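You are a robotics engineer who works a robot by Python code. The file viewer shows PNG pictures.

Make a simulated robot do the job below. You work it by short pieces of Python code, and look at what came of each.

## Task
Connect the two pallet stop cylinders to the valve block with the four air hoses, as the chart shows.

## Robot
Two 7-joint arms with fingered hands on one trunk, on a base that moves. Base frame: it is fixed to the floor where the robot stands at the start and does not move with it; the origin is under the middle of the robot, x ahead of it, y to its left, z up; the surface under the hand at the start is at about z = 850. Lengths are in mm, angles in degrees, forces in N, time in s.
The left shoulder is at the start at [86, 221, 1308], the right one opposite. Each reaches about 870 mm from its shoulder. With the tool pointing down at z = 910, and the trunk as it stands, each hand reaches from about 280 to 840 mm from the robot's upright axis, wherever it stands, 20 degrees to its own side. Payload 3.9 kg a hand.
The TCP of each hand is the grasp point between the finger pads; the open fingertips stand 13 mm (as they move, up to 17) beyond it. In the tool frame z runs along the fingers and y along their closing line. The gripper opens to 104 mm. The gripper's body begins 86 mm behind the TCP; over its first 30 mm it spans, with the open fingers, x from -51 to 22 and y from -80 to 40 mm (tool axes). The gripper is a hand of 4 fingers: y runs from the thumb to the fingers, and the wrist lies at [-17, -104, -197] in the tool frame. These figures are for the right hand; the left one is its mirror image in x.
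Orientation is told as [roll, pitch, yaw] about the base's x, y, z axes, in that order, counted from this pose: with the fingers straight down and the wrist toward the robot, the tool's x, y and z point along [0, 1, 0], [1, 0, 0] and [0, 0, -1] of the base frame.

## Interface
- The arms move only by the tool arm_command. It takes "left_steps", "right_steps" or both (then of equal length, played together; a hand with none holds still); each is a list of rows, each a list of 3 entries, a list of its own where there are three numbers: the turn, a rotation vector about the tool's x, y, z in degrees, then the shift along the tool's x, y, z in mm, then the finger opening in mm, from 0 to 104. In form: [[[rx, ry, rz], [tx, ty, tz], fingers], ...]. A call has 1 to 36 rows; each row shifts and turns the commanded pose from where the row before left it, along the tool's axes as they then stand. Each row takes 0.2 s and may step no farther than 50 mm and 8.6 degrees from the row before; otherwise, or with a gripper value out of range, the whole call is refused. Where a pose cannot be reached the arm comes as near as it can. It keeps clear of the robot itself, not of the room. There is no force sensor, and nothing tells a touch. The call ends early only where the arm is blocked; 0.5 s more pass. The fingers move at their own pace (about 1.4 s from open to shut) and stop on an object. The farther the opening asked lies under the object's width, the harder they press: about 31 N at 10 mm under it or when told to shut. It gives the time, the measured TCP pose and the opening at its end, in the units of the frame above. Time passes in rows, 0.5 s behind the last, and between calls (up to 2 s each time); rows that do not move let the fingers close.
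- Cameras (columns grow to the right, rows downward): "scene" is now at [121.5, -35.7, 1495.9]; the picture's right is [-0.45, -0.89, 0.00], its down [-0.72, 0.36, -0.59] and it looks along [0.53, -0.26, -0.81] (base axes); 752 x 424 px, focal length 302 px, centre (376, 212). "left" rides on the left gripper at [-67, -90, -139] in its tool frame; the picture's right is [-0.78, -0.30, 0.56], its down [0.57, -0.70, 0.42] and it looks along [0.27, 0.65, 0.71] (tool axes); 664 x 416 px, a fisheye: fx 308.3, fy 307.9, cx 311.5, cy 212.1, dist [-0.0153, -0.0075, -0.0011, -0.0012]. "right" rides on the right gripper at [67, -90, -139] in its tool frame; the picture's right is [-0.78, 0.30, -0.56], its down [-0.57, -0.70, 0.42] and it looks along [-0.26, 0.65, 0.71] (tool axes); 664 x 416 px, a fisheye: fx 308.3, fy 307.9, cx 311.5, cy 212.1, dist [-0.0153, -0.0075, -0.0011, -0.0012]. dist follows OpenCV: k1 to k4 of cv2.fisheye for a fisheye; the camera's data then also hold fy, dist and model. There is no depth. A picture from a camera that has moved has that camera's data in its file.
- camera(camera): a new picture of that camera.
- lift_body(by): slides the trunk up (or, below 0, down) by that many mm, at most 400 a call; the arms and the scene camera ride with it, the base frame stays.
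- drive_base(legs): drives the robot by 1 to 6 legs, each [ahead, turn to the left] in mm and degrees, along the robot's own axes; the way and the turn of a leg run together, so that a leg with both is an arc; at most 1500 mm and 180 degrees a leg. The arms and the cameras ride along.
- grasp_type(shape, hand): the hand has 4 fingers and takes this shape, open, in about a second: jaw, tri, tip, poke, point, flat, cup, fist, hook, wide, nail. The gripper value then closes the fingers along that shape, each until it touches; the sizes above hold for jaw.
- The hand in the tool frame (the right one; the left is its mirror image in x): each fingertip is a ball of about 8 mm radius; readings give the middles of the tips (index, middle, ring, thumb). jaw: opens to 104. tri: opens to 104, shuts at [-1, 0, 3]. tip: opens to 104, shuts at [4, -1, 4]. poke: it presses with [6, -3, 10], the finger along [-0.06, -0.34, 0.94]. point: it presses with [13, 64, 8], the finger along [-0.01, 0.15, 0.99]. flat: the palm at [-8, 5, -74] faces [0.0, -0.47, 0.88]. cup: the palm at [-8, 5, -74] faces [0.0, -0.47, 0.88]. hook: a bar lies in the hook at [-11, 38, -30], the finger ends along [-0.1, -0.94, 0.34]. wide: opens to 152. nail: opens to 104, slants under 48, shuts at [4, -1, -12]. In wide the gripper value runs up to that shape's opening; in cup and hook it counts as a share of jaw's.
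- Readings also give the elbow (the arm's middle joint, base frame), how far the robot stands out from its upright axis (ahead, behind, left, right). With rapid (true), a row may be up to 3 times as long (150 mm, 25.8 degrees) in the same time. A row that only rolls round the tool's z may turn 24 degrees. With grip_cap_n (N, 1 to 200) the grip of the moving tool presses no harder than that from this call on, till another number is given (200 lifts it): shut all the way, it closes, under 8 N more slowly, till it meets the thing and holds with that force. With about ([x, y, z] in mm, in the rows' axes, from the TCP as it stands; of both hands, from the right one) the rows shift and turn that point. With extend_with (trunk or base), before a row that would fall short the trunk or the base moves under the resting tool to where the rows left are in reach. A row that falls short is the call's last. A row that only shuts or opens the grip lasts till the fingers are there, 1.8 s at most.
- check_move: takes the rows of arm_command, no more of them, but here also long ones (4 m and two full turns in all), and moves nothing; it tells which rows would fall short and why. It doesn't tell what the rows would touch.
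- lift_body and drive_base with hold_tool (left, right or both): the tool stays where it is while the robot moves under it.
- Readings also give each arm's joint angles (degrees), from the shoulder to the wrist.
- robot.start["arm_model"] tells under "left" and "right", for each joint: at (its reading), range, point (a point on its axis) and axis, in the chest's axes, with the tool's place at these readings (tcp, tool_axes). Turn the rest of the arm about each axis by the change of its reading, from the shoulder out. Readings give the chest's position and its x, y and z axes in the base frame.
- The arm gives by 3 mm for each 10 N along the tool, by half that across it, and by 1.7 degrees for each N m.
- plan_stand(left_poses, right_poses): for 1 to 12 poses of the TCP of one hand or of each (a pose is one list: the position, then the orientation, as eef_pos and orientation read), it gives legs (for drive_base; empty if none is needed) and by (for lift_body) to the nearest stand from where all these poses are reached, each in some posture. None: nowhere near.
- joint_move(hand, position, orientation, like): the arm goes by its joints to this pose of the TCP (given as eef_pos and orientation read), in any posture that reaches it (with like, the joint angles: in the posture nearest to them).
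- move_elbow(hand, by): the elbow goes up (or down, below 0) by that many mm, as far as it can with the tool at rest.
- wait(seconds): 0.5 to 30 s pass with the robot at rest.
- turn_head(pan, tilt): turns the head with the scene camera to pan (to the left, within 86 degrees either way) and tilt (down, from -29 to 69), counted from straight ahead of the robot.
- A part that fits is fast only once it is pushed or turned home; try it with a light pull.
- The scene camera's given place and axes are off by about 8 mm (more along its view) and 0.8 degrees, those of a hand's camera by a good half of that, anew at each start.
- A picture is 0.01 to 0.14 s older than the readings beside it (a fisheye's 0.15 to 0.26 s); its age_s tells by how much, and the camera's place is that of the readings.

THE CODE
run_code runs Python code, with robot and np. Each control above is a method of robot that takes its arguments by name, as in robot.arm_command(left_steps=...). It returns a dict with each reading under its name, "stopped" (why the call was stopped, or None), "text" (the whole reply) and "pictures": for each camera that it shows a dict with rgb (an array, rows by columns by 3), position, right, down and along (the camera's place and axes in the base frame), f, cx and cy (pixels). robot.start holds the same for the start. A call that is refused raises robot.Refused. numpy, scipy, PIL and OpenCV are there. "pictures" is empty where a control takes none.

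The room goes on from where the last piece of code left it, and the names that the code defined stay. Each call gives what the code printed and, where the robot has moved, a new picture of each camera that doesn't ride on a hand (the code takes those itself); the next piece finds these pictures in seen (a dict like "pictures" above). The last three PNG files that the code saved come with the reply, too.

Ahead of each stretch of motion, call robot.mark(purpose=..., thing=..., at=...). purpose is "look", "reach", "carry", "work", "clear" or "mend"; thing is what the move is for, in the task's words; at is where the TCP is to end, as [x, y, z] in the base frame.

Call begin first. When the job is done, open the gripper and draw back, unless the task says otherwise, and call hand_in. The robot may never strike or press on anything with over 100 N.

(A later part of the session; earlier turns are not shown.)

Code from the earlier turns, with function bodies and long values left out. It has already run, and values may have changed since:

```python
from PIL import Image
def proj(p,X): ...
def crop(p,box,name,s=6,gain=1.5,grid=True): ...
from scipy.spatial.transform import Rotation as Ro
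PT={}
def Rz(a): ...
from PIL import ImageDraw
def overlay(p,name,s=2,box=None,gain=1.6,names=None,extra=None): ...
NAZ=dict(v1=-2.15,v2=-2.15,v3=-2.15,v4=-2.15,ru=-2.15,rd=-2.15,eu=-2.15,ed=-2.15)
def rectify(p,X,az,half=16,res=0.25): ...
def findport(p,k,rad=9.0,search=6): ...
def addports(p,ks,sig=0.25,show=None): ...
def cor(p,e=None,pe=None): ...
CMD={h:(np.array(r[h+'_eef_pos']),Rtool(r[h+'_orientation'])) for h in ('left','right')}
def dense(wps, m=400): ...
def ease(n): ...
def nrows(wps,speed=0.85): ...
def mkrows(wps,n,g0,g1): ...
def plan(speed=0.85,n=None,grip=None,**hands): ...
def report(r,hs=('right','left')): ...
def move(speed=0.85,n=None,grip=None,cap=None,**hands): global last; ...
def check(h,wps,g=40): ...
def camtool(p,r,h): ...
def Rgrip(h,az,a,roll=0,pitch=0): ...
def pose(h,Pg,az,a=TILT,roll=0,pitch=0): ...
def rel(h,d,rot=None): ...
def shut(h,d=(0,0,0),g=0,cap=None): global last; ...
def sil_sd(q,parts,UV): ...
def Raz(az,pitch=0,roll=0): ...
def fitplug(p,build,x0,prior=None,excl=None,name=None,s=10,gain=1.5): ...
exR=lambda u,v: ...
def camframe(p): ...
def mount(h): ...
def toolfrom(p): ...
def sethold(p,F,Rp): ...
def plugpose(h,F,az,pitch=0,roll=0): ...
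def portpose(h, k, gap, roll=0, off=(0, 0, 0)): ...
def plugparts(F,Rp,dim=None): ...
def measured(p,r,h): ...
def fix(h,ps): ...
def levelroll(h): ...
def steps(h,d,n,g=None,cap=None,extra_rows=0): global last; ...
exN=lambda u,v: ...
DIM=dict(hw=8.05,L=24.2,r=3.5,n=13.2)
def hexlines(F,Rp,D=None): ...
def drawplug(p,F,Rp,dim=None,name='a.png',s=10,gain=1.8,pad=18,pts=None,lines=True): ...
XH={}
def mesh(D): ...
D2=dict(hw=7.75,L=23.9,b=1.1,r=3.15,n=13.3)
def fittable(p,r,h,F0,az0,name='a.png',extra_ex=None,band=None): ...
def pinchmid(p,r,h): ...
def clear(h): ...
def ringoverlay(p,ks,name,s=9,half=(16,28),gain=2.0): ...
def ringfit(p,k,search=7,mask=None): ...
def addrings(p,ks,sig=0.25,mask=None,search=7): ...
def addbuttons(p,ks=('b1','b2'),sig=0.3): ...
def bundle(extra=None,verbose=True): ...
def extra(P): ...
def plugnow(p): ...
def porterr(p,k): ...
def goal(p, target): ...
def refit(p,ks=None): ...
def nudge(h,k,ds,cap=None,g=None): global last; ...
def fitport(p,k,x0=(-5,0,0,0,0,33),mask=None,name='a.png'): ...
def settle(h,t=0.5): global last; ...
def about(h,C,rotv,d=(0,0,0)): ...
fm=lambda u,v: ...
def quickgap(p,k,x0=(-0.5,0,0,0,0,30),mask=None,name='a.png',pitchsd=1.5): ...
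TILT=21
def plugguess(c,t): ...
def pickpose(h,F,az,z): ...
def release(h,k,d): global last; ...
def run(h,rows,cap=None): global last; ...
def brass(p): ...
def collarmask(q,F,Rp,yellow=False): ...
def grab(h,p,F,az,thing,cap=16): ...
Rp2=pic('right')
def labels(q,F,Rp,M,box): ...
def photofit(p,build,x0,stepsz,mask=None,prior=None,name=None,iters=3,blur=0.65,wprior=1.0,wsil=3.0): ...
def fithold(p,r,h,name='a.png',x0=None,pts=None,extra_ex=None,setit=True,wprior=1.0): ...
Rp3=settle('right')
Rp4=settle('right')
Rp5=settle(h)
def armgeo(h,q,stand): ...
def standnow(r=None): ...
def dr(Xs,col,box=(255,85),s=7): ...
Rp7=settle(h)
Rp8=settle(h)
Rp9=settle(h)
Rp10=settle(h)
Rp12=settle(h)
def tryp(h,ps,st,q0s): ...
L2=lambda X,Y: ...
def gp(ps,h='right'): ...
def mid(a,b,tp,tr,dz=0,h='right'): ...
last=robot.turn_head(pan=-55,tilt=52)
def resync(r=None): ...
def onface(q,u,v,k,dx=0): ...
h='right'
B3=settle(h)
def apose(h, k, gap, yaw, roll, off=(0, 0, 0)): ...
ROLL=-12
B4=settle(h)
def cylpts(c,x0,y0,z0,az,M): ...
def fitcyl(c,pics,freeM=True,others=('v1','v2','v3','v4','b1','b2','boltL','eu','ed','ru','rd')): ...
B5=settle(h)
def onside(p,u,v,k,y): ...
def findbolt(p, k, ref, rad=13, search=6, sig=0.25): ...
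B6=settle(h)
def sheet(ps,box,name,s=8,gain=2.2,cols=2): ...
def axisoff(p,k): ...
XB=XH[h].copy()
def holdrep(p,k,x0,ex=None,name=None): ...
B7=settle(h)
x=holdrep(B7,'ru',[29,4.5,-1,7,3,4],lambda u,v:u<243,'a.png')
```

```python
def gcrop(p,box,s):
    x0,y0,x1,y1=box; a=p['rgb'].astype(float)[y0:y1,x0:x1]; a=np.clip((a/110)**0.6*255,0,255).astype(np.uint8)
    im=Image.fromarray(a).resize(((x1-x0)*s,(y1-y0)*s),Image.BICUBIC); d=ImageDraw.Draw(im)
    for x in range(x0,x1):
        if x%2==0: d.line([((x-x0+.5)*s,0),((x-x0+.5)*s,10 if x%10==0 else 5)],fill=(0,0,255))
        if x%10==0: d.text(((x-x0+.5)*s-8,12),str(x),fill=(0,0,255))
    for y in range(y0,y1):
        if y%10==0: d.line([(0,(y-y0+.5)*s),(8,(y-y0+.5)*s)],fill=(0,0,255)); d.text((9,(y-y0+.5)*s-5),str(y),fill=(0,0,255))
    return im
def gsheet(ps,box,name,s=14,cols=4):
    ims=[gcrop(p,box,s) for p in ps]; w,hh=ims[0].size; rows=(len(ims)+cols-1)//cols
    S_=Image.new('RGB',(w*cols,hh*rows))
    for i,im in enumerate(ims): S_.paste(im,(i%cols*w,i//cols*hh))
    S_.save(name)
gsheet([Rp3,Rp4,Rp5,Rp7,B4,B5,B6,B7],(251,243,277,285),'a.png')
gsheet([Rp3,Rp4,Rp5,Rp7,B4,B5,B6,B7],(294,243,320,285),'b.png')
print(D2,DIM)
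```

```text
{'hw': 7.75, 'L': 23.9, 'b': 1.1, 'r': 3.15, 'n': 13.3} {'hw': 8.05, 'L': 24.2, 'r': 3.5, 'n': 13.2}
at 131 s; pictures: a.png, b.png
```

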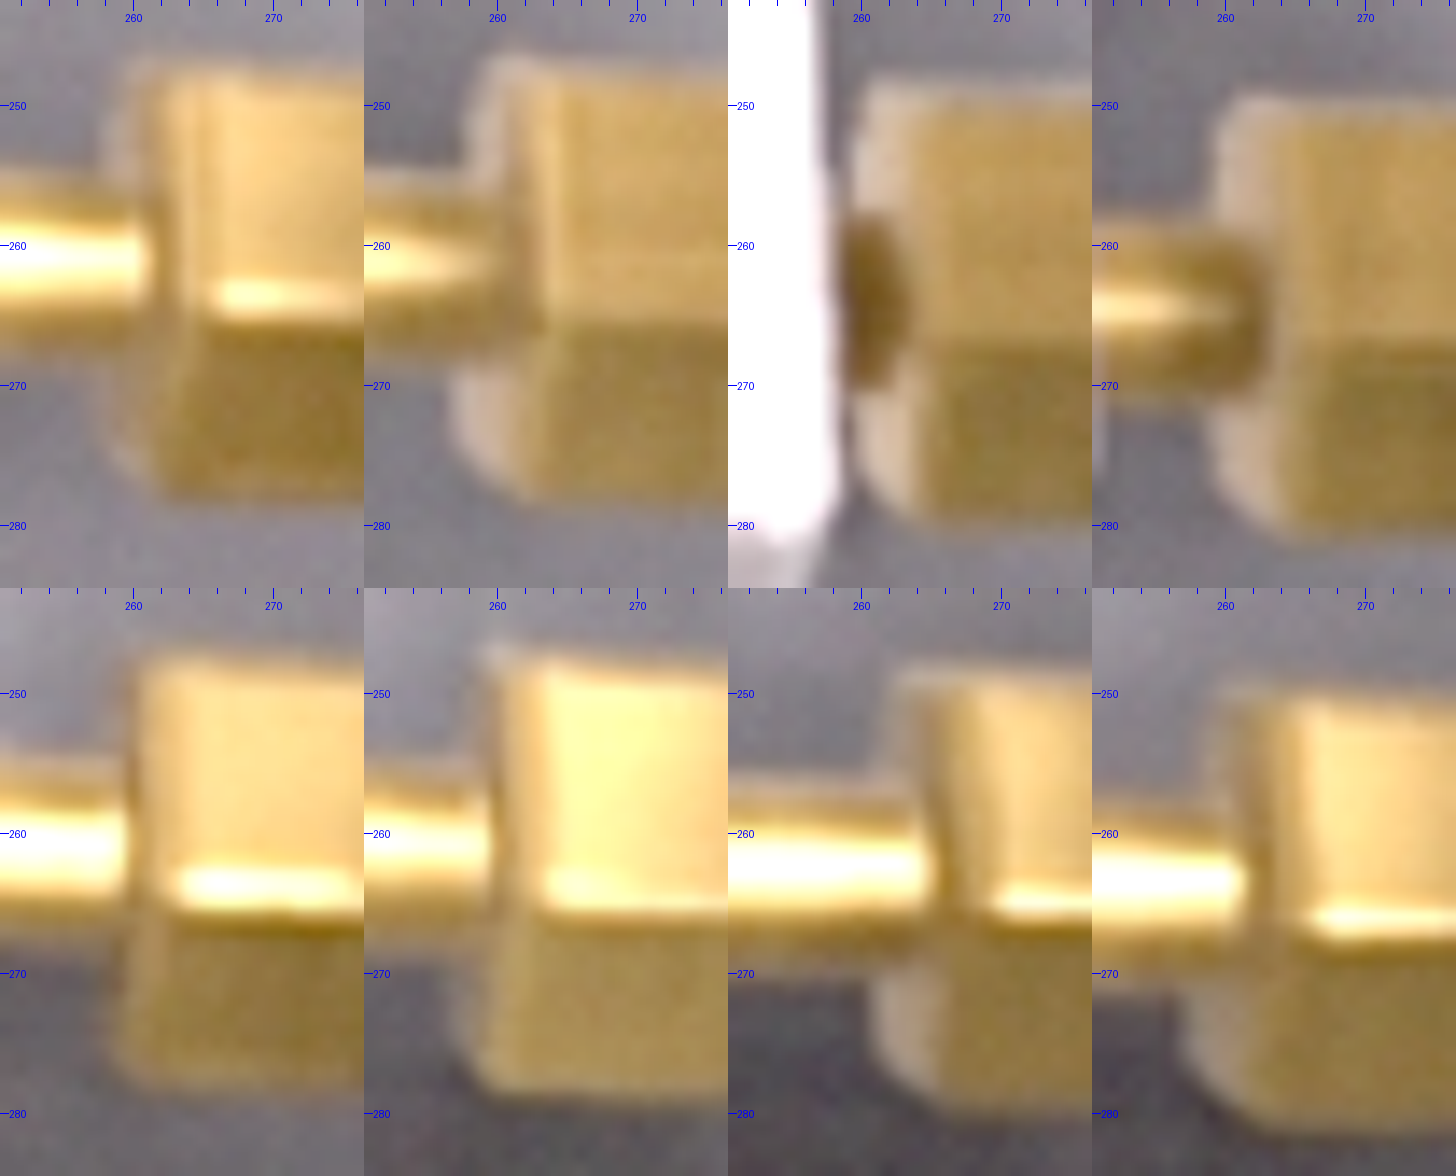

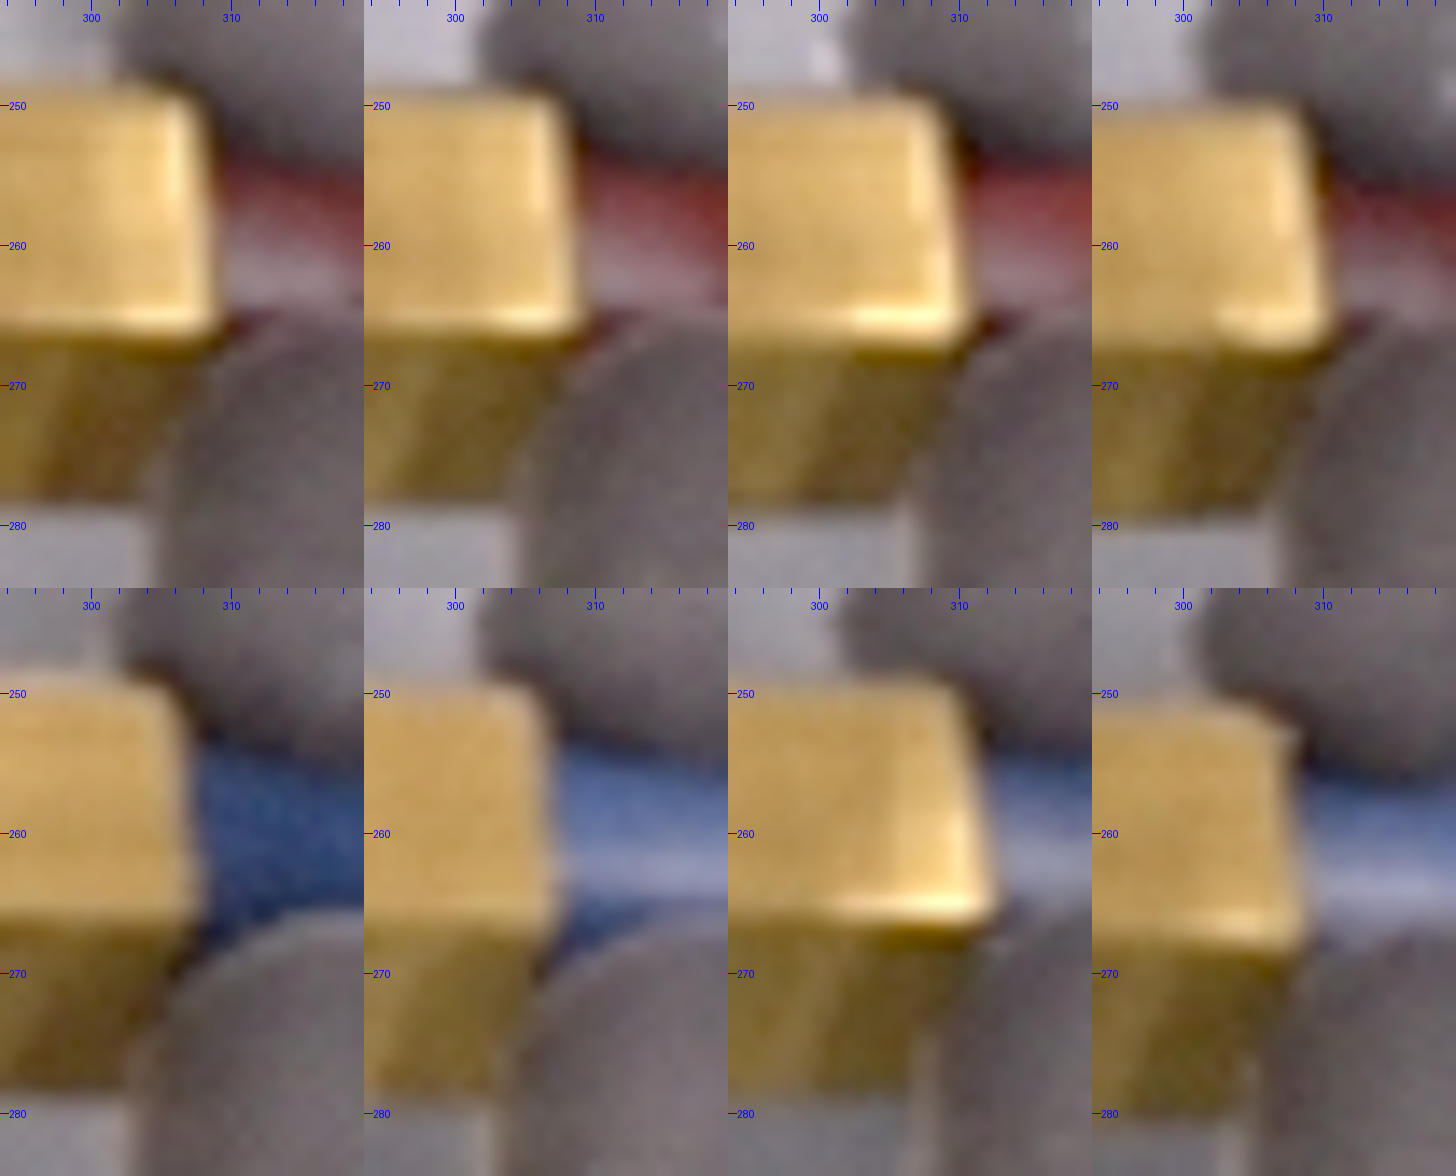

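```python
def sethold2(p,x,tilt=None,hexdepth=None,bias=1.9):
    # keep what the picture shows across the line of sight; set tilt and depth along it
    h=p['cam']; T,Rt=toolfrom(p); m_=np.array([1 if h=='right' else -1,1,1]); mid_=T+Rt@(m_*[3.9,-2.3,-12.7]); Rn=Rt@Rgrip(h,0,TILT).T
    C=Rn.T@(cor(p)['position']-mid_); e=C*[0,1,1]/np.linalg.norm(C[1:]); a=Raz(x[3],x[4])[:,0]; Hc=x[:3]-12*a
    t0=np.degrees(np.arcsin(a@e)); ray=(C-Hc)/np.linalg.norm(C-Hc); d0=Hc@e
    Hc2=Hc+ray*((bias if hexdepth is None else hexdepth-d0)/(ray@e))
    a2=a if tilt is None else a+e*(np.sin(np.radians(tilt))-a@e); a2=a2/np.linalg.norm(a2)
    F=Hc2+12*a2; yaw,pit=np.degrees(np.arctan2(a2[1],a2[0])),np.degrees(np.arcsin(a2[2]))
    print('e',e.round(2).tolist(),'fit tilt %.1f hexdepth %.2f ->'%(t0,d0),np.round(F,2).tolist(),'yaw %.1f pitch %.1f'%(yaw,pit))
    sethold(p,mid_+Rn@F,Rn@Raz(yaw,pit,0))
sethold2(B7,x,tilt=8.8,hexdepth=1.1); porterr(B7,'ru')
tg=goal(B7,portpose(h,'ru',15.2,ROLL)); print(tg[0]-CMD[h][0],np.degrees(Ro.from_matrix(tg[1]@CMD[h][1].T).as_rotvec()))
fin=goal(B7,portpose(h,'ru',-10,ROLL)); check(h,[tg,fin],0)
```

```text
e [0.0, 0.39, 0.92] fit tilt 7.1 hexdepth -1.16 -> [29.76, 6.41, 0.44] yaw 8.8 pitch 5.8
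front [-14.8   2.2   0.2] tip [-1.51, 2.84, 0.73] yaw 2.7 pitch 2.3
[-1.1 -0.8  1. ] [ 0.   2.3 -2.7]
every row is in reach
right fingertips at the last pose, as now bent (base frame): [[758.0, 60.0, 885.0], [735.0, 87.0, 920.0], [718.0, 99.0, 920.0], [758.0, 81.0, 881.0]]
at 131 s; pictures: scene
```

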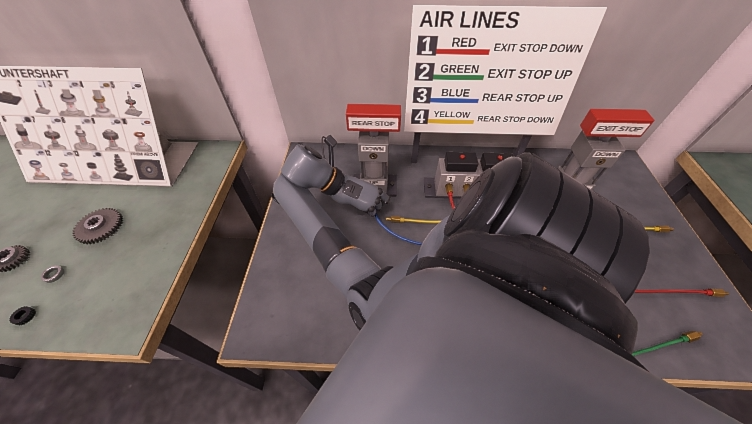

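```python
robot.mark(purpose='work',thing='blue hose plug into the rear stop UP port',at=fin[0].tolist())
move(right=[tg],n=2)
B8=settle(h); findbolt(B8,'rbL',B5); refit(B8)
x=holdrep(B8,'ru',[29.5,5.4,-1.5,8.1,4.5,5],lambda u,v:u<245,'a.png')
sethold2(B8,x,tilt=8.8,hexdepth=1.1); porterr(B8,'ru')
gsheet([Rp5,B5,B7,B8],(251,243,277,285),'b.png')
print([np.round(onside(B8,*proj(cor(B8),PT['ru']+Raz(NAZ['ru'])@[xx,37,96.5]),'ru',37),1) for xx in (10,)],[np.round(proj(cor(B8),PT['ru']+Raz(NAZ['ru'])@[xx,37,96.5]),1) for xx in (11,56)])
crop(B8,(0,115,300,175),'c.png',s=5,gain=2.0)
```

```text
right [731.2  68.  871.1] dP [-0.9  0.1 -0.5] dR [-0.26, 0.11, -0.03] w 1.0 q [22.3, -3.8, 33.4, 70.5, -52.9, -115.9, 148.6] elb [408.2, 68.6, 1041.8]
   tips [7.8, 7.2, -10.7] [-2.6, -11.6, -12.3]
t 132.2 stopped None chest [119.3, 15.8, 1301.4]
right [731.2  68.  871.3] dP [-0.9  0.1 -0.3] dR [-0.22, -0.02, -0.12] w 1.0 q [22.3, -3.8, 33.4, 70.5, -52.9, -115.9, 148.6] elb [408.2, 68.6, 1041.8]
   tips [7.8, 7.2, -10.7] [-2.6, -11.6, -12.3]
t 132.7 stopped None chest [119.2, 15.7, 1301.4]
   chest x-axis [0.56, 0.8285, -0.0002]
rbL [-1.84, 0.17] 0.96
pe [-0.79, -0.14, -0.09, -0.01, 0.04, -0.01] res [0.0, -0.0] true-cmd [-1.2 -0.  -1.5]
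hold [29.7, 5.59, -1.55, 7.85, 3.71, 5.51] 0.234 prior [-3.28, -1.99]
   front [-15.62, -1.33, -2.8] tip [-2.33, -1.58, -3.24] collar [-44.6, -0.78, -1.84] yaw -1.1 pitch -1.9 | axis ([-0.12, 1.85, -1.56], 'yaw 8.5 pitch 5.8')
e [0.0, 0.39, 0.92] fit tilt 6.5 hexdepth -0.58 -> [29.81, 6.39, 0.45] yaw 8.7 pitch 5.8
front [-15.2  -0.2  -1. ] tip [-1.9, -0.11, -1.06] yaw 0.2 pitch -0.1
[array([10. , 37. , 96.5])] [array([225.2, 146.3]), array([ 28.5, 136.8])]
at 133 s; pictures: scene, a.png, b.png, c.png
```

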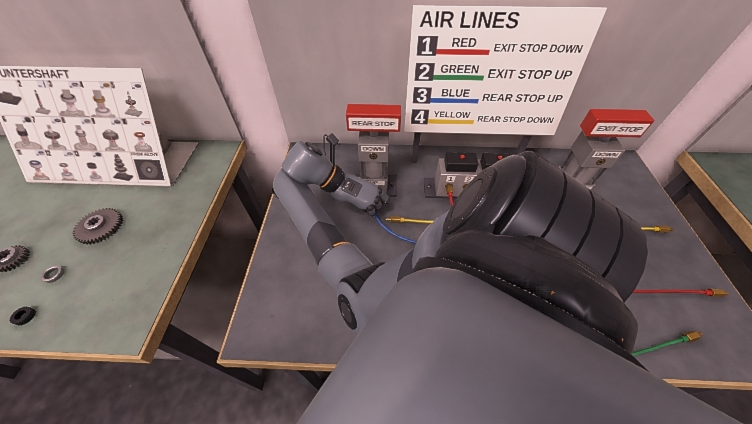

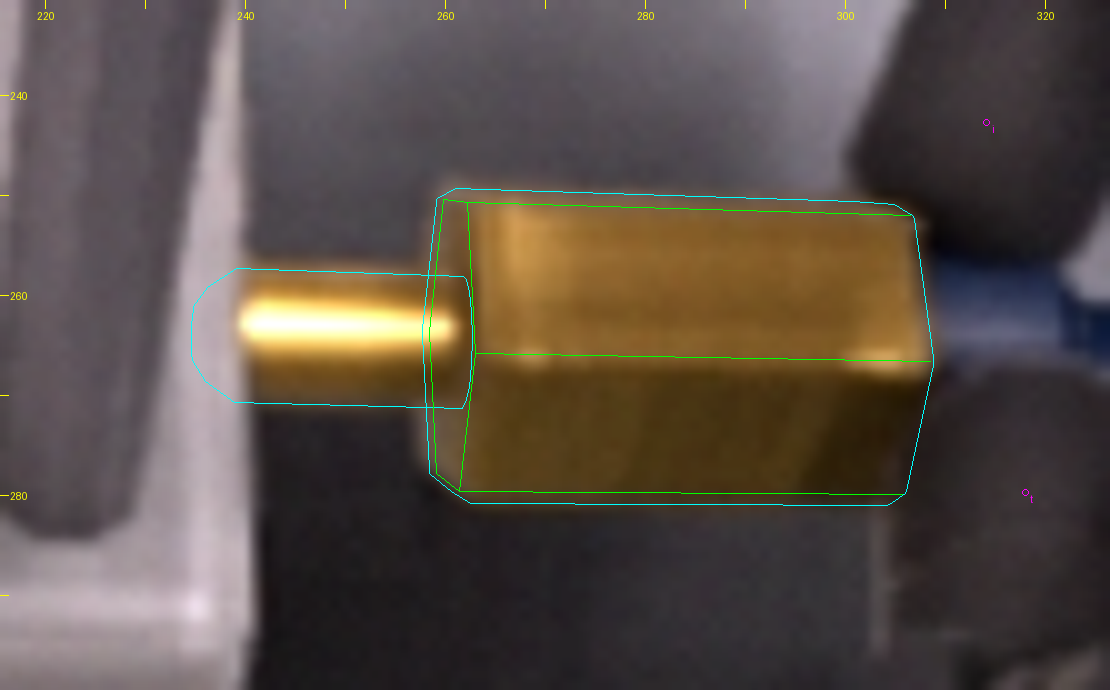

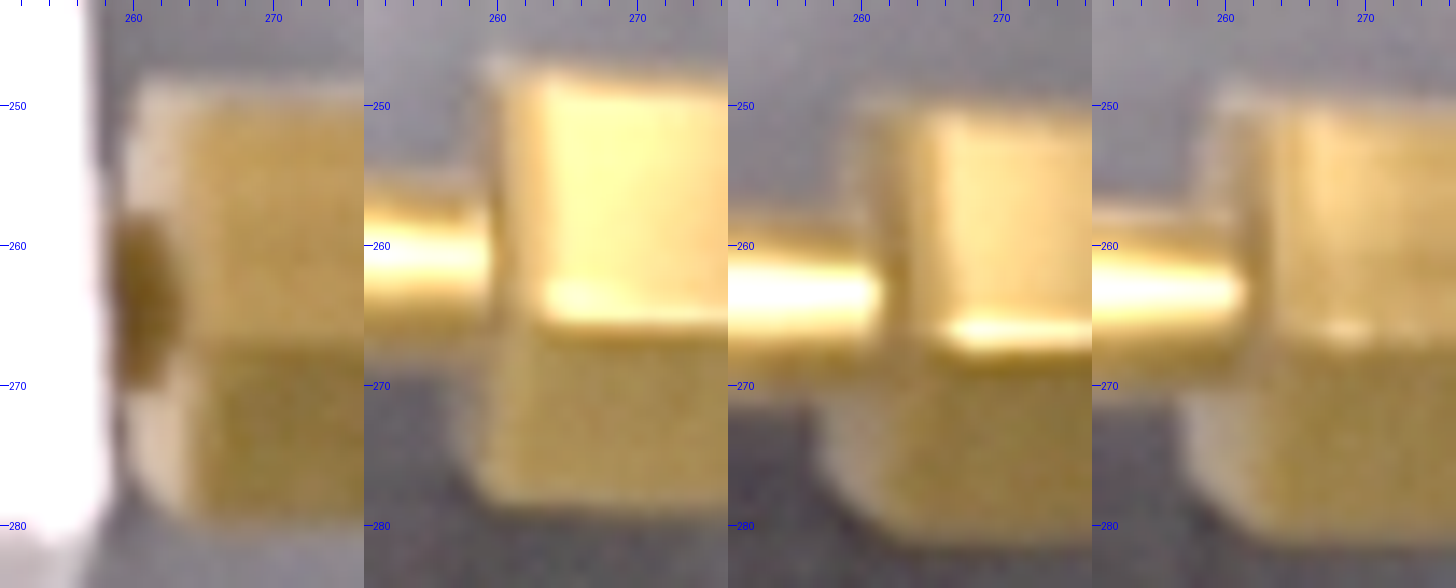

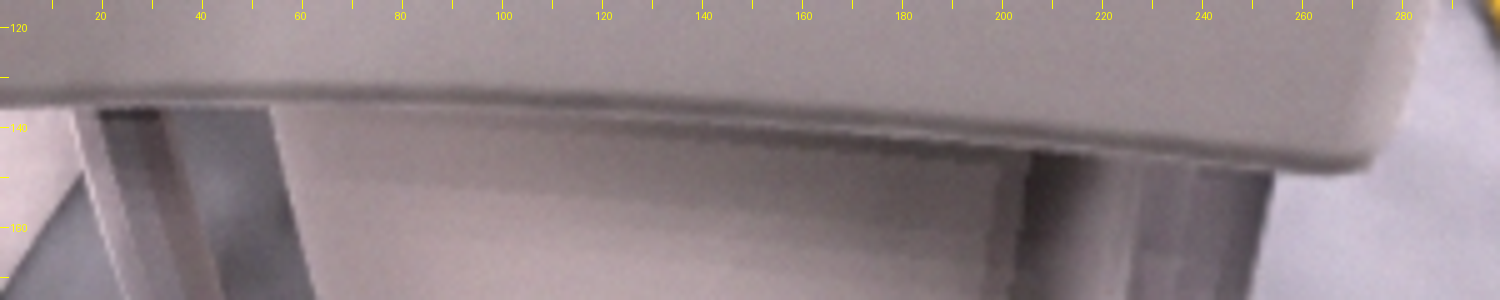

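```python
nudge(h,'ru',[[1.0,0,.7],[2.2,0,0],[2.2,.2,0]],cap=16)
B9=settle(h); findbolt(B9,'rbL',B5); refit(B9); porterr(B9,'ru')
x=quickgap(B9,'ru',x0=(-10,0,0,0,0,-6),mask=fm)
gsheet([Rp5,B5,B8,B9],(251,243,277,285),'b.png')
```

```text
right [736.   66.1 870.5] dP [-1.5 -1.9 -1.8] dR [-0.26, 0.11, 0.07] w 0.7 q [22.8, -3.1, 33.6, 69.6, -52.7, -115.7, 148.6] elb [415.4, 68.0, 1045.5]
   tips [7.8, 7.2, -10.7] [-2.6, -11.6, -12.3]
t 133.6 stopped None chest [119.1, 15.5, 1301.4]
right [736.1  66.2 870.7] dP [-1.4 -1.8 -1.6] dR [-0.17, 0.07, -0.03] w 0.7 q [22.7, -3.1, 33.6, 69.7, -52.7, -115.7, 148.6] elb [415.4, 68.0, 1045.5]
   tips [7.8, 7.2, -10.7] [-2.6, -11.6, -12.3]
t 134.1 stopped None chest [118.9, 15.5, 1301.4]
   chest x-axis [0.56, 0.8285, 0.0]
rbL [-1.14, -0.5] 0.95
pe [-0.47, 0.18, -0.1, 0.01, 0.03, -0.0] res [0.0, 0.0] true-cmd [-2.6 -0.  -0.2]
front [-11.2  -0.1   0.9] tip [2.13, -0.05, 0.9] yaw 0.1 pitch -0.0
ru gap/y/z/yaw/pitch/roll [-11.43, -0.36, 0.21, -0.28, -0.56, -6.2] 0.188
at 134 s; pictures: scene, a.png, b.png
```

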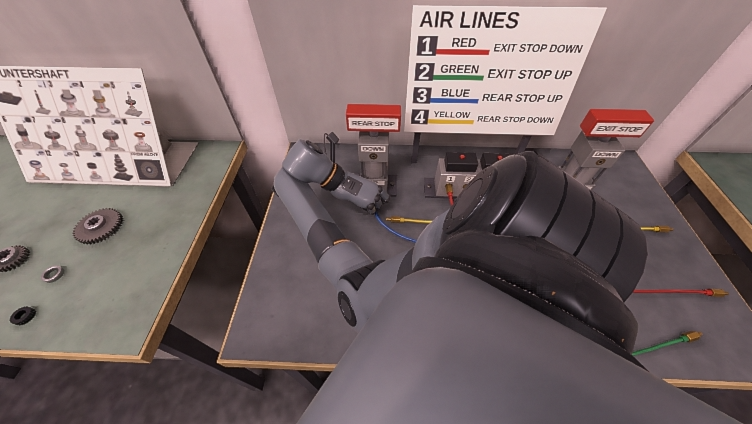

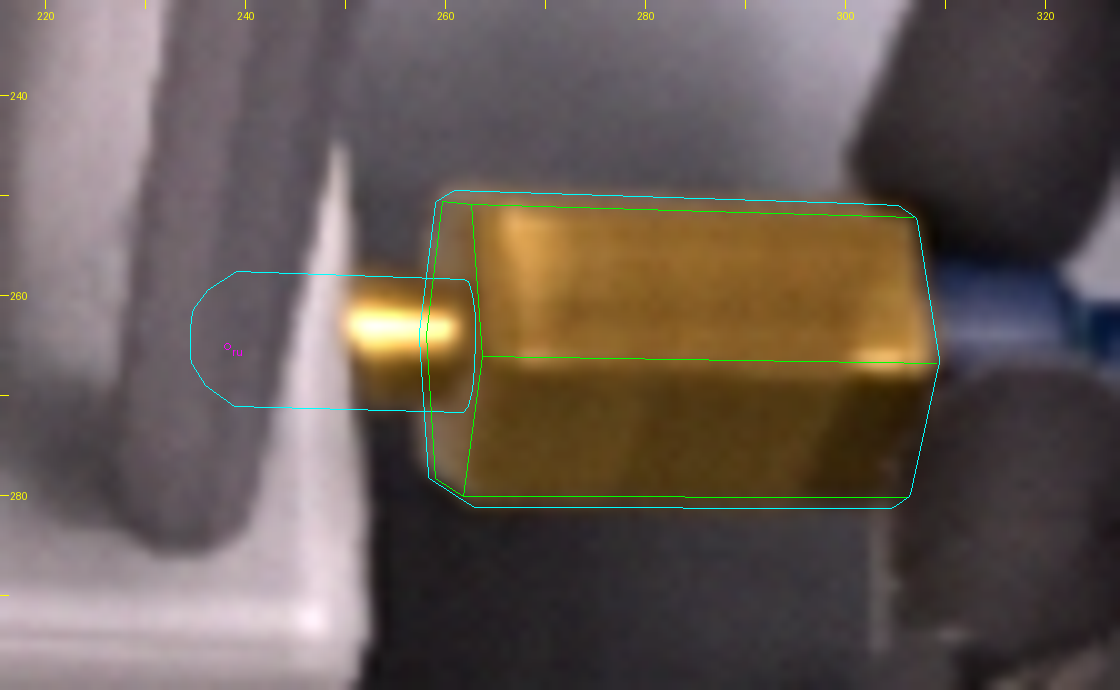

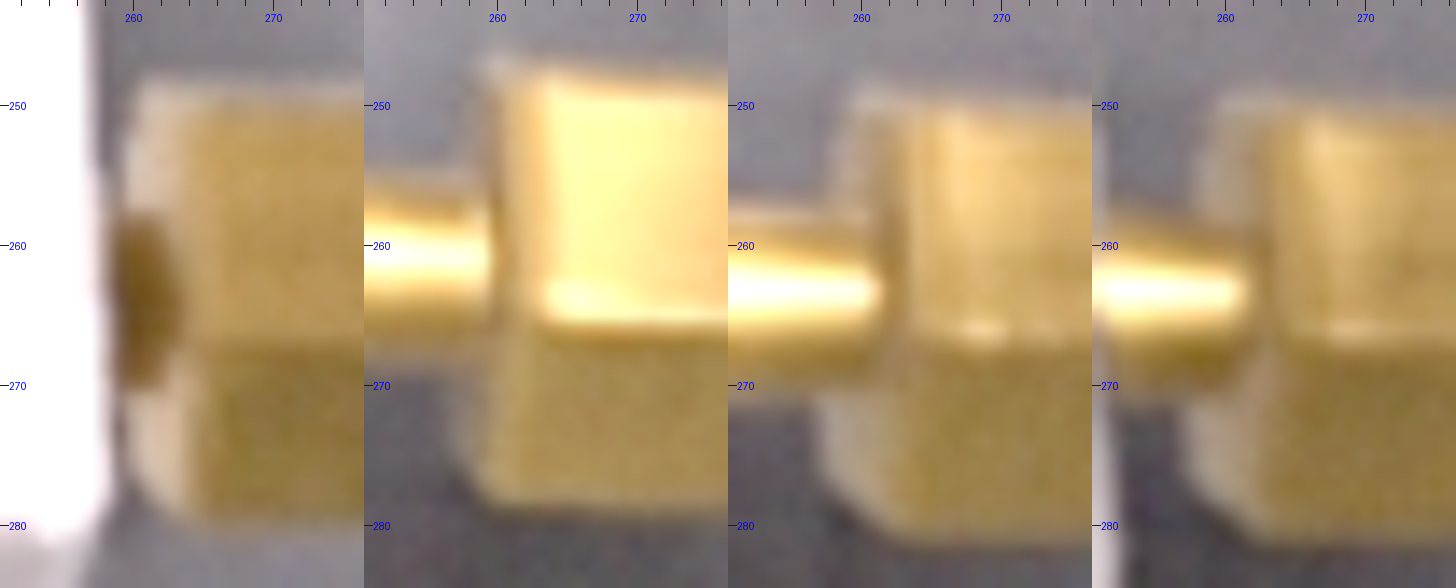

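```python
nudge(h,'ru',[[2.4,.1,-.3],[2.4,.3,0],[2.4,.6,.1],[2.4,.6,.2]],cap=22)
B10=settle(h); findbolt(B10,'rbL',B5); refit(B10); porterr(B10,'ru')
x=quickgap(B10,'ru',x0=(-6,0,0,0,0,-6),mask=lambda u,v:fm(u,v)|(u<268))
crop(B10,(160,170,400,400),'b.png',s=5,gain=2.2)
```

```text
right [743.6  66.  872. ] dP [-3.6 -3.3 -0.3] dR [-0.35, 0.16, -0.23] w 0.0 q [24.0, -1.8, 34.2, 67.4, -52.1, -115.4, 148.9] elb [421.3, 71.8, 1047.3]
   tips [9.1, 6.7, -9.8] [-2.6, -10.0, -13.6]
t 135.2 stopped None chest [117.7, 15.2, 1300.8]
right [743.7  65.9 872. ] dP [-3.5 -3.4 -0.3] dR [-0.35, 0.16, -0.23] w 0.0 q [24.0, -1.8, 34.2, 67.4, -52.1, -115.4, 148.9] elb [421.3, 71.8, 1047.3]
   tips [9.1, 6.7, -9.8] [-2.6, -10.0, -13.6]
t 135.7 stopped None chest [117.9, 15.2, 1300.8]
   chest x-axis [0.5601, 0.8284, 0.001]
rbL [1.58, 0.62] 0.96
pe [0.65, -0.24, 0.11, -0.01, -0.03, 0.01] res [-0.0, -0.0] true-cmd [-5.  -1.9 -0.6]
front [-4.  -0.5  0.5] tip [9.34, -0.53, 0.46] yaw -0.1 pitch -0.1
ru gap/y/z/yaw/pitch/roll [-6.51, -0.35, -0.01, 2.44, -0.0, -5.2] 0.229
at 136 s; pictures: scene, a.png, b.png
```

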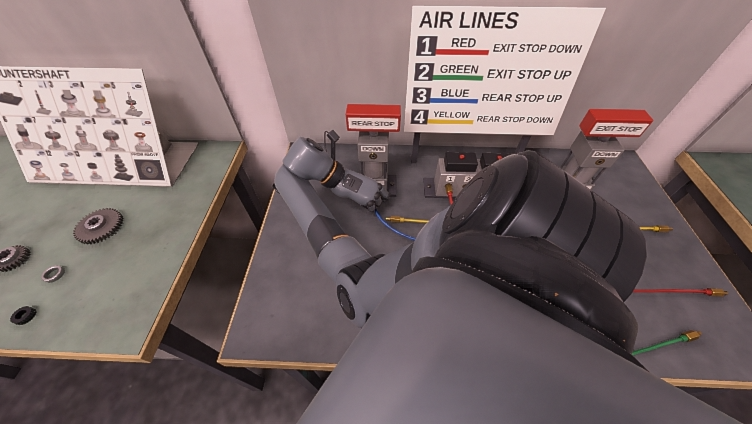

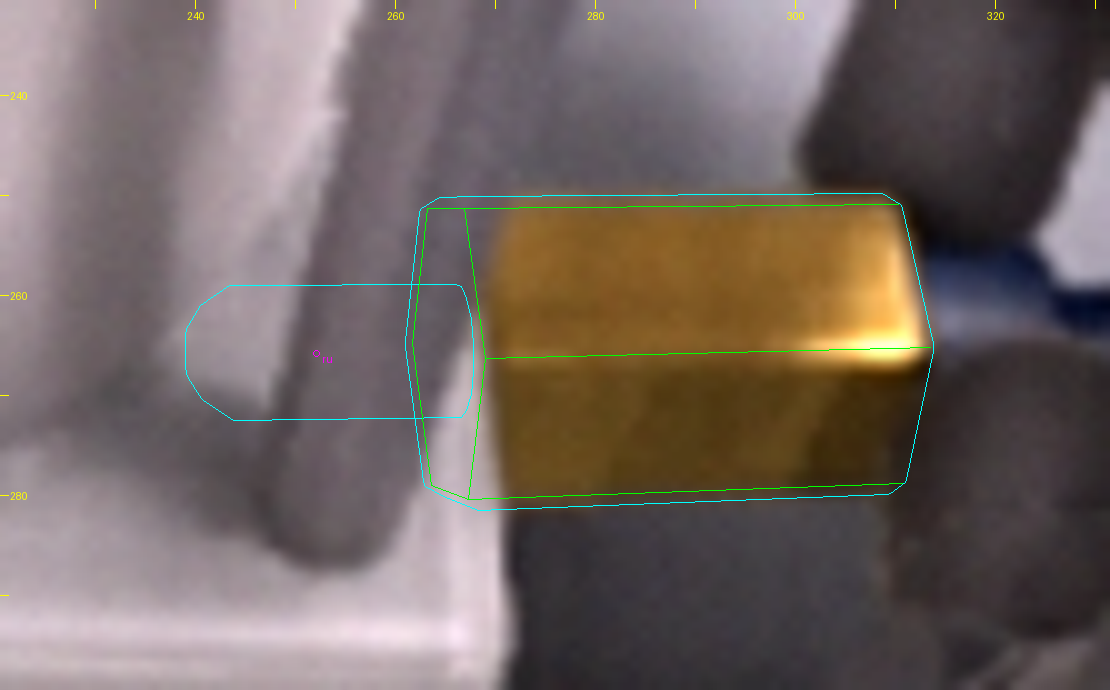

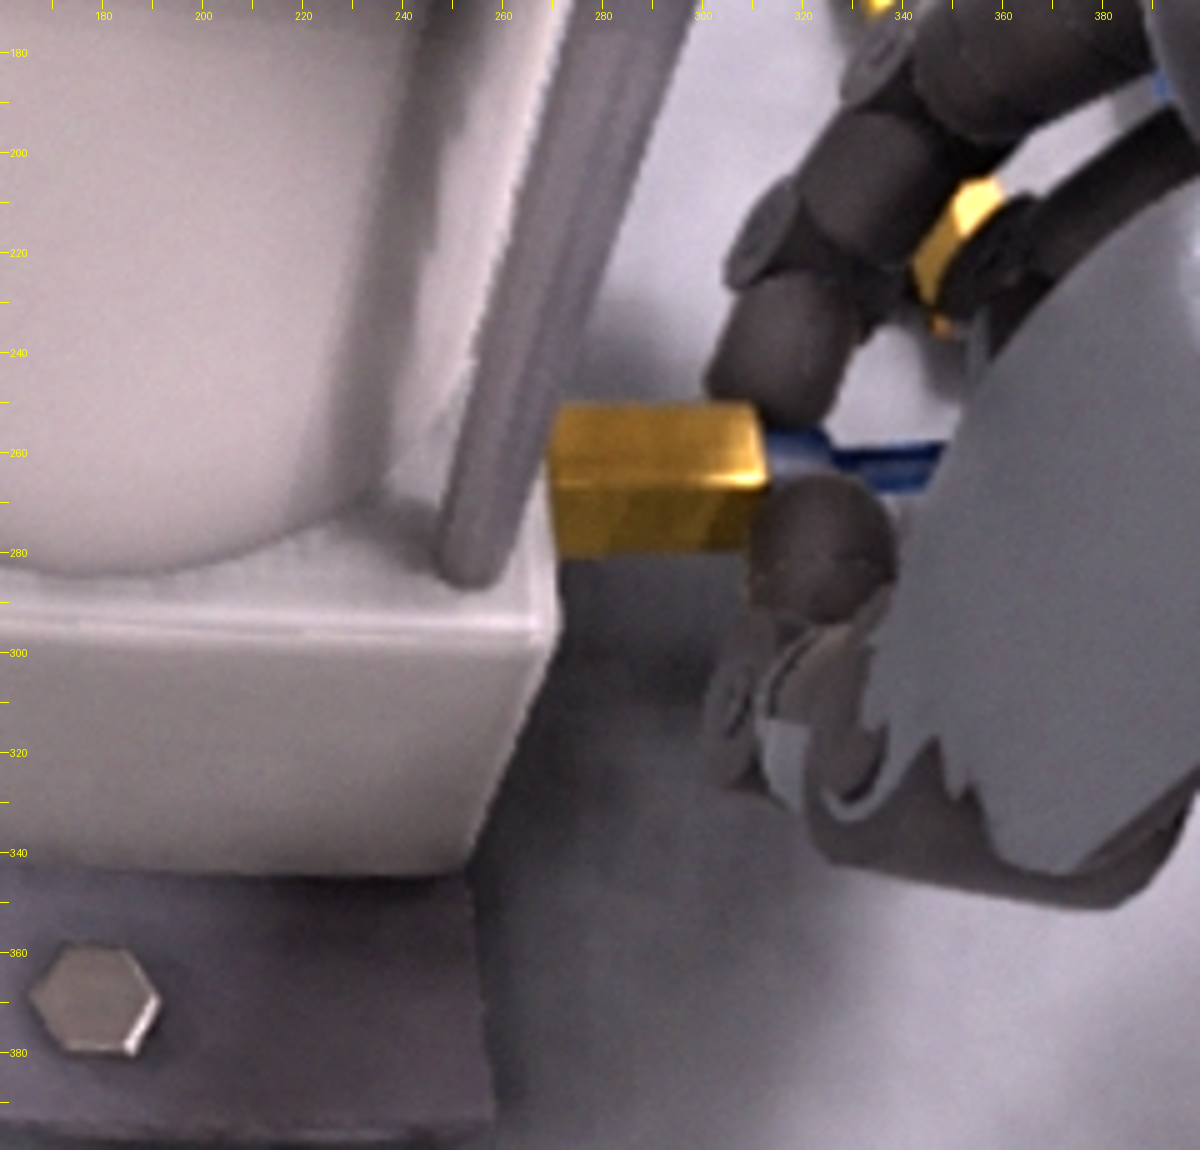

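```python
nudge(h,'ru',[[2.4,1.0,0],[2.4,.6,0],[2.4,.5,0],[2.4,.5,0]],cap=22)
B11=settle(h); findbolt(B11,'rbL',B5); refit(B11); porterr(B11,'ru')
def rodmask(p,k):
    q=cor(p); Rn=Raz(NAZ[k]); sg=1 if p['cam']=='right' else -1
    a,b=[proj(q,PT[k]+Rn@[2.5,sg*31,z]) for z in (40,70)]; n=np.array([b[1]-a[1],a[0]-b[0]]); n/=np.linalg.norm(n); n*=np.sign(n[0]*sg)
    return lambda u,v:((u-a[0])*n[0]+(v-a[1])*n[1])<3
rm=rodmask(B11,'ru')
x=quickgap(B11,'ru',x0=(-1,0,0,0,0,-5),mask=lambda u,v:fm(u,v)|rm(u,v))
crop(B11,(160,170,400,400),'b.png',s=5,gain=2.2)
```

```text
right [750.3  69.4 872.7] dP [-6.5 -2.2  0.4] dR [-0.26, 0.11, -0.63] w 0.0 q [25.4, -0.5, 34.6, 64.8, -51.5, -115.1, 149.6] elb [429.6, 71.9, 1051.3]
   tips [7.9, 8.0, -10.4] [-2.7, -7.9, -13.6]
t 137.0 stopped None chest [116.8, 14.7, 1301.2]
right [750.3  69.5 872.7] dP [-6.5 -2.1  0.4] dR [-0.26, 0.11, -0.73] w 0.0 q [25.4, -0.5, 34.6, 64.9, -51.5, -115.1, 149.6] elb [429.6, 71.9, 1051.3]
   tips [7.9, 8.0, -10.4] [-2.7, -7.9, -13.6]
t 137.5 stopped None chest [117.0, 14.7, 1301.2]
   chest x-axis [0.5601, 0.8284, 0.0019]
rbL [2.3, 3.26] 0.94
pe [0.87, -1.38, 0.34, -0.07, -0.05, 0.01] res [-0.1, -0.1] true-cmd [-7.9 -1.7 -0.2]
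front [2.8 2.  0.9] tip [16.13, 1.93, 0.87] yaw -0.4 pitch -0.1
ru gap/y/z/yaw/pitch/roll [-0.84, -0.17, 0.04, 1.1, -0.11, -7.79] 0.327
at 137 s; pictures: scene, a.png, b.png
```

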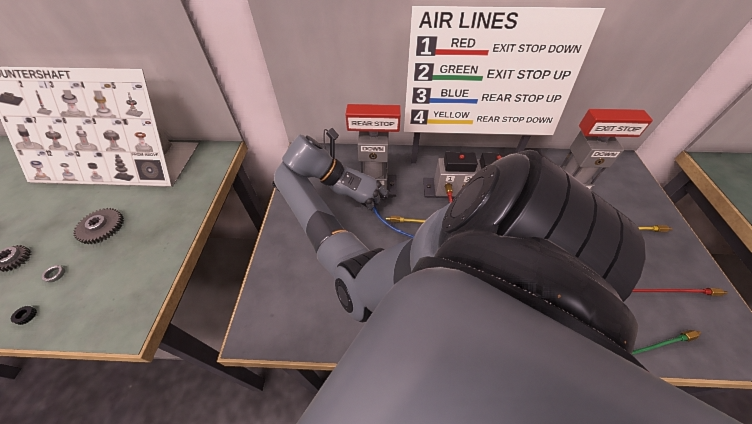

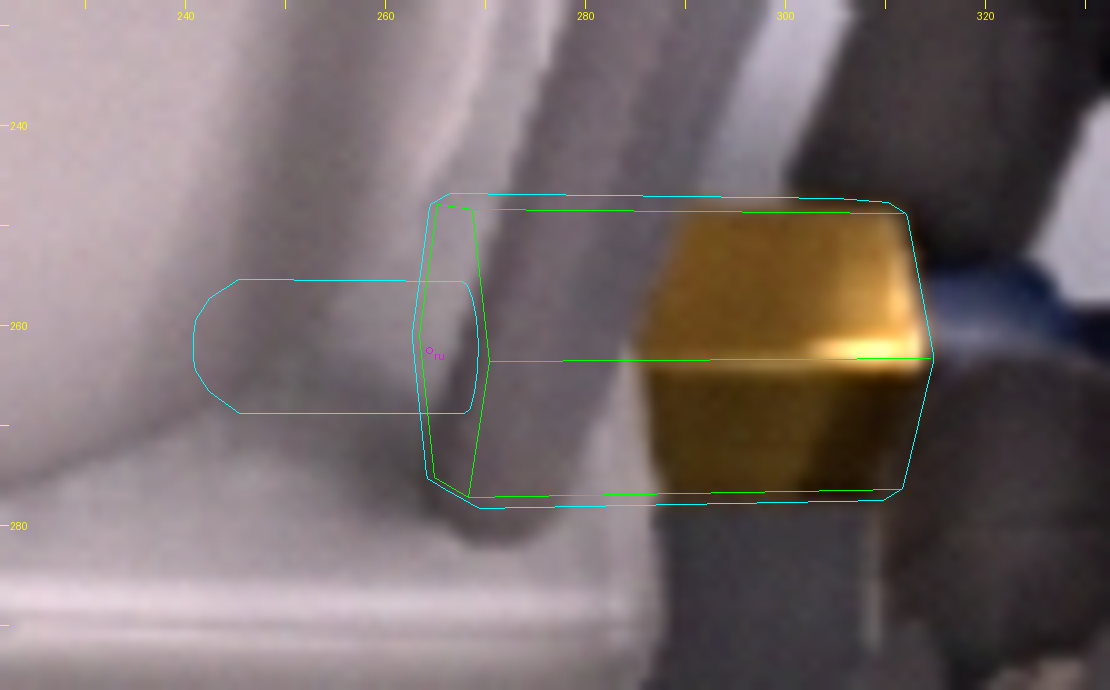

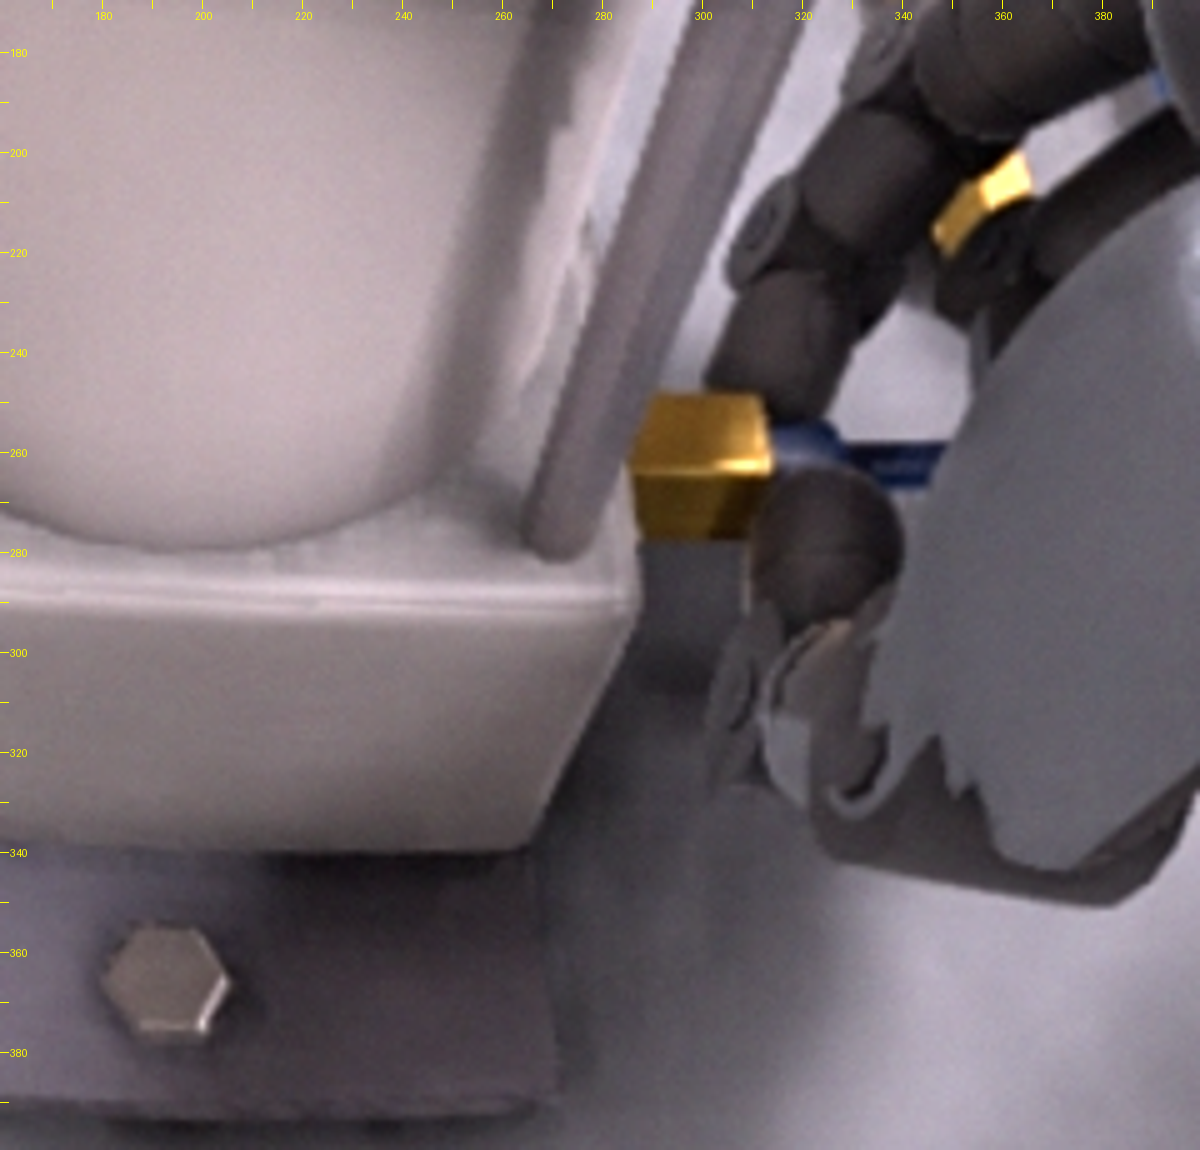

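```python
nudge(h,'ru',[[1.6,.2,0]],cap=22)
B12=settle(h); findbolt(B12,'rbL',B5); refit(B12); rm=rodmask(B12,'ru')
x=quickgap(B12,'ru',x0=(-1,0,0,0,0,-6),mask=lambda u,v:fm(u,v)|rm(u,v),name=None)
robot.mark(purpose='work',thing='blue hose plug in the rear stop UP port: light pull',at=(CMD[h][0]+Raz(NAZ['ru'])@[-12.5,-3,0]).tolist())
nudge(h,'ru',[[-4,-1.3,0],[-4,-1.2,0],[-2.5,-.7,0],[-2,-.3,0]],cap=16)
B13=settle(h); findbolt(B13,'rbL',B5); refit(B13); porterr(B13,'ru'); rm=rodmask(B13,'ru')
x=quickgap(B13,'ru',x0=(-1,0,0,0,0,-6),mask=lambda u,v:fm(u,v)|rm(u,v))
```

```text
right [750.7  69.7 873. ] dP [-7.7 -2.1  0.7] dR [-0.26, 0.11, -0.73] w 0.0 q [25.5, -0.4, 34.7, 64.7, -51.4, -115.1, 149.6] elb [431.1, 71.0, 1053.0]
   tips [7.9, 8.0, -10.4] [-2.7, -7.9, -13.6]
t 137.9 stopped None chest [116.5, 14.8, 1301.2]
right [750.7  69.7 873.1] dP [-7.7 -2.1  0.8] dR [-0.26, 0.11, -0.63] w 0.0 q [25.5, -0.4, 34.7, 64.7, -51.4, -115.1, 149.6] elb [431.1, 71.0, 1053.0]
   tips [7.9, 8.0, -10.4] [-2.7, -7.9, -13.6]
t 138.4 stopped None chest [116.5, 14.9, 1301.2]
   chest x-axis [0.5598, 0.8286, 0.002]
rbL [2.03, 3.07] 0.96
pe [0.76, -1.31, 0.33, -0.07, -0.04, 0.01] res [-0.0, -0.1] true-cmd [-9.2 -1.6  0.1]
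ru gap/y/z/yaw/pitch/roll [-0.85, -0.14, 0.04, 1.52, -0.29, -7.23] 0.327
right [747.8  67.4 871.6] dP [ 2.  -1.2 -0.7] dR [-0.17, 0.07, -0.13] w 0.0 q [24.3, -1.5, 34.2, 67.2, -52.2, -115.1, 148.8] elb [423.0, 70.7, 1050.0]
   tips [8.0, 7.0, -10.3] [-2.1, -10.4, -14.1]
t 139.6 stopped None chest [120.5, 16.7, 1301.1]
right [747.8  67.2 871.6] dP [ 2.  -1.4 -0.7] dR [-0.17, 0.07, -0.13] w 0.0 q [24.3, -1.5, 34.3, 67.1, -52.1, -115.1, 148.8] elb [423.0, 70.7, 1050.0]
   tips [8.0, 7.0, -10.3] [-2.1, -10.4, -14.1]
t 140.1 stopped None chest [120.4, 16.6, 1301.1]
   chest x-axis [0.56, 0.8285, -0.0005]
rbL [1.05, -1.25] 0.95
pe [0.49, 0.53, -0.1, 0.03, -0.03, 0.01] res [-0.0, 0.0] true-cmd [ 1.3 -0.2 -1.7]
front [ 1.   0.7 -0.6] tip [14.26, 0.74, -0.57] yaw 0.0 pitch 0.0
ru gap/y/z/yaw/pitch/roll [-0.2, -0.14, 0.03, -0.55, -0.04, -6.19] 0.258
at 140 s; pictures: scene, a.png
```

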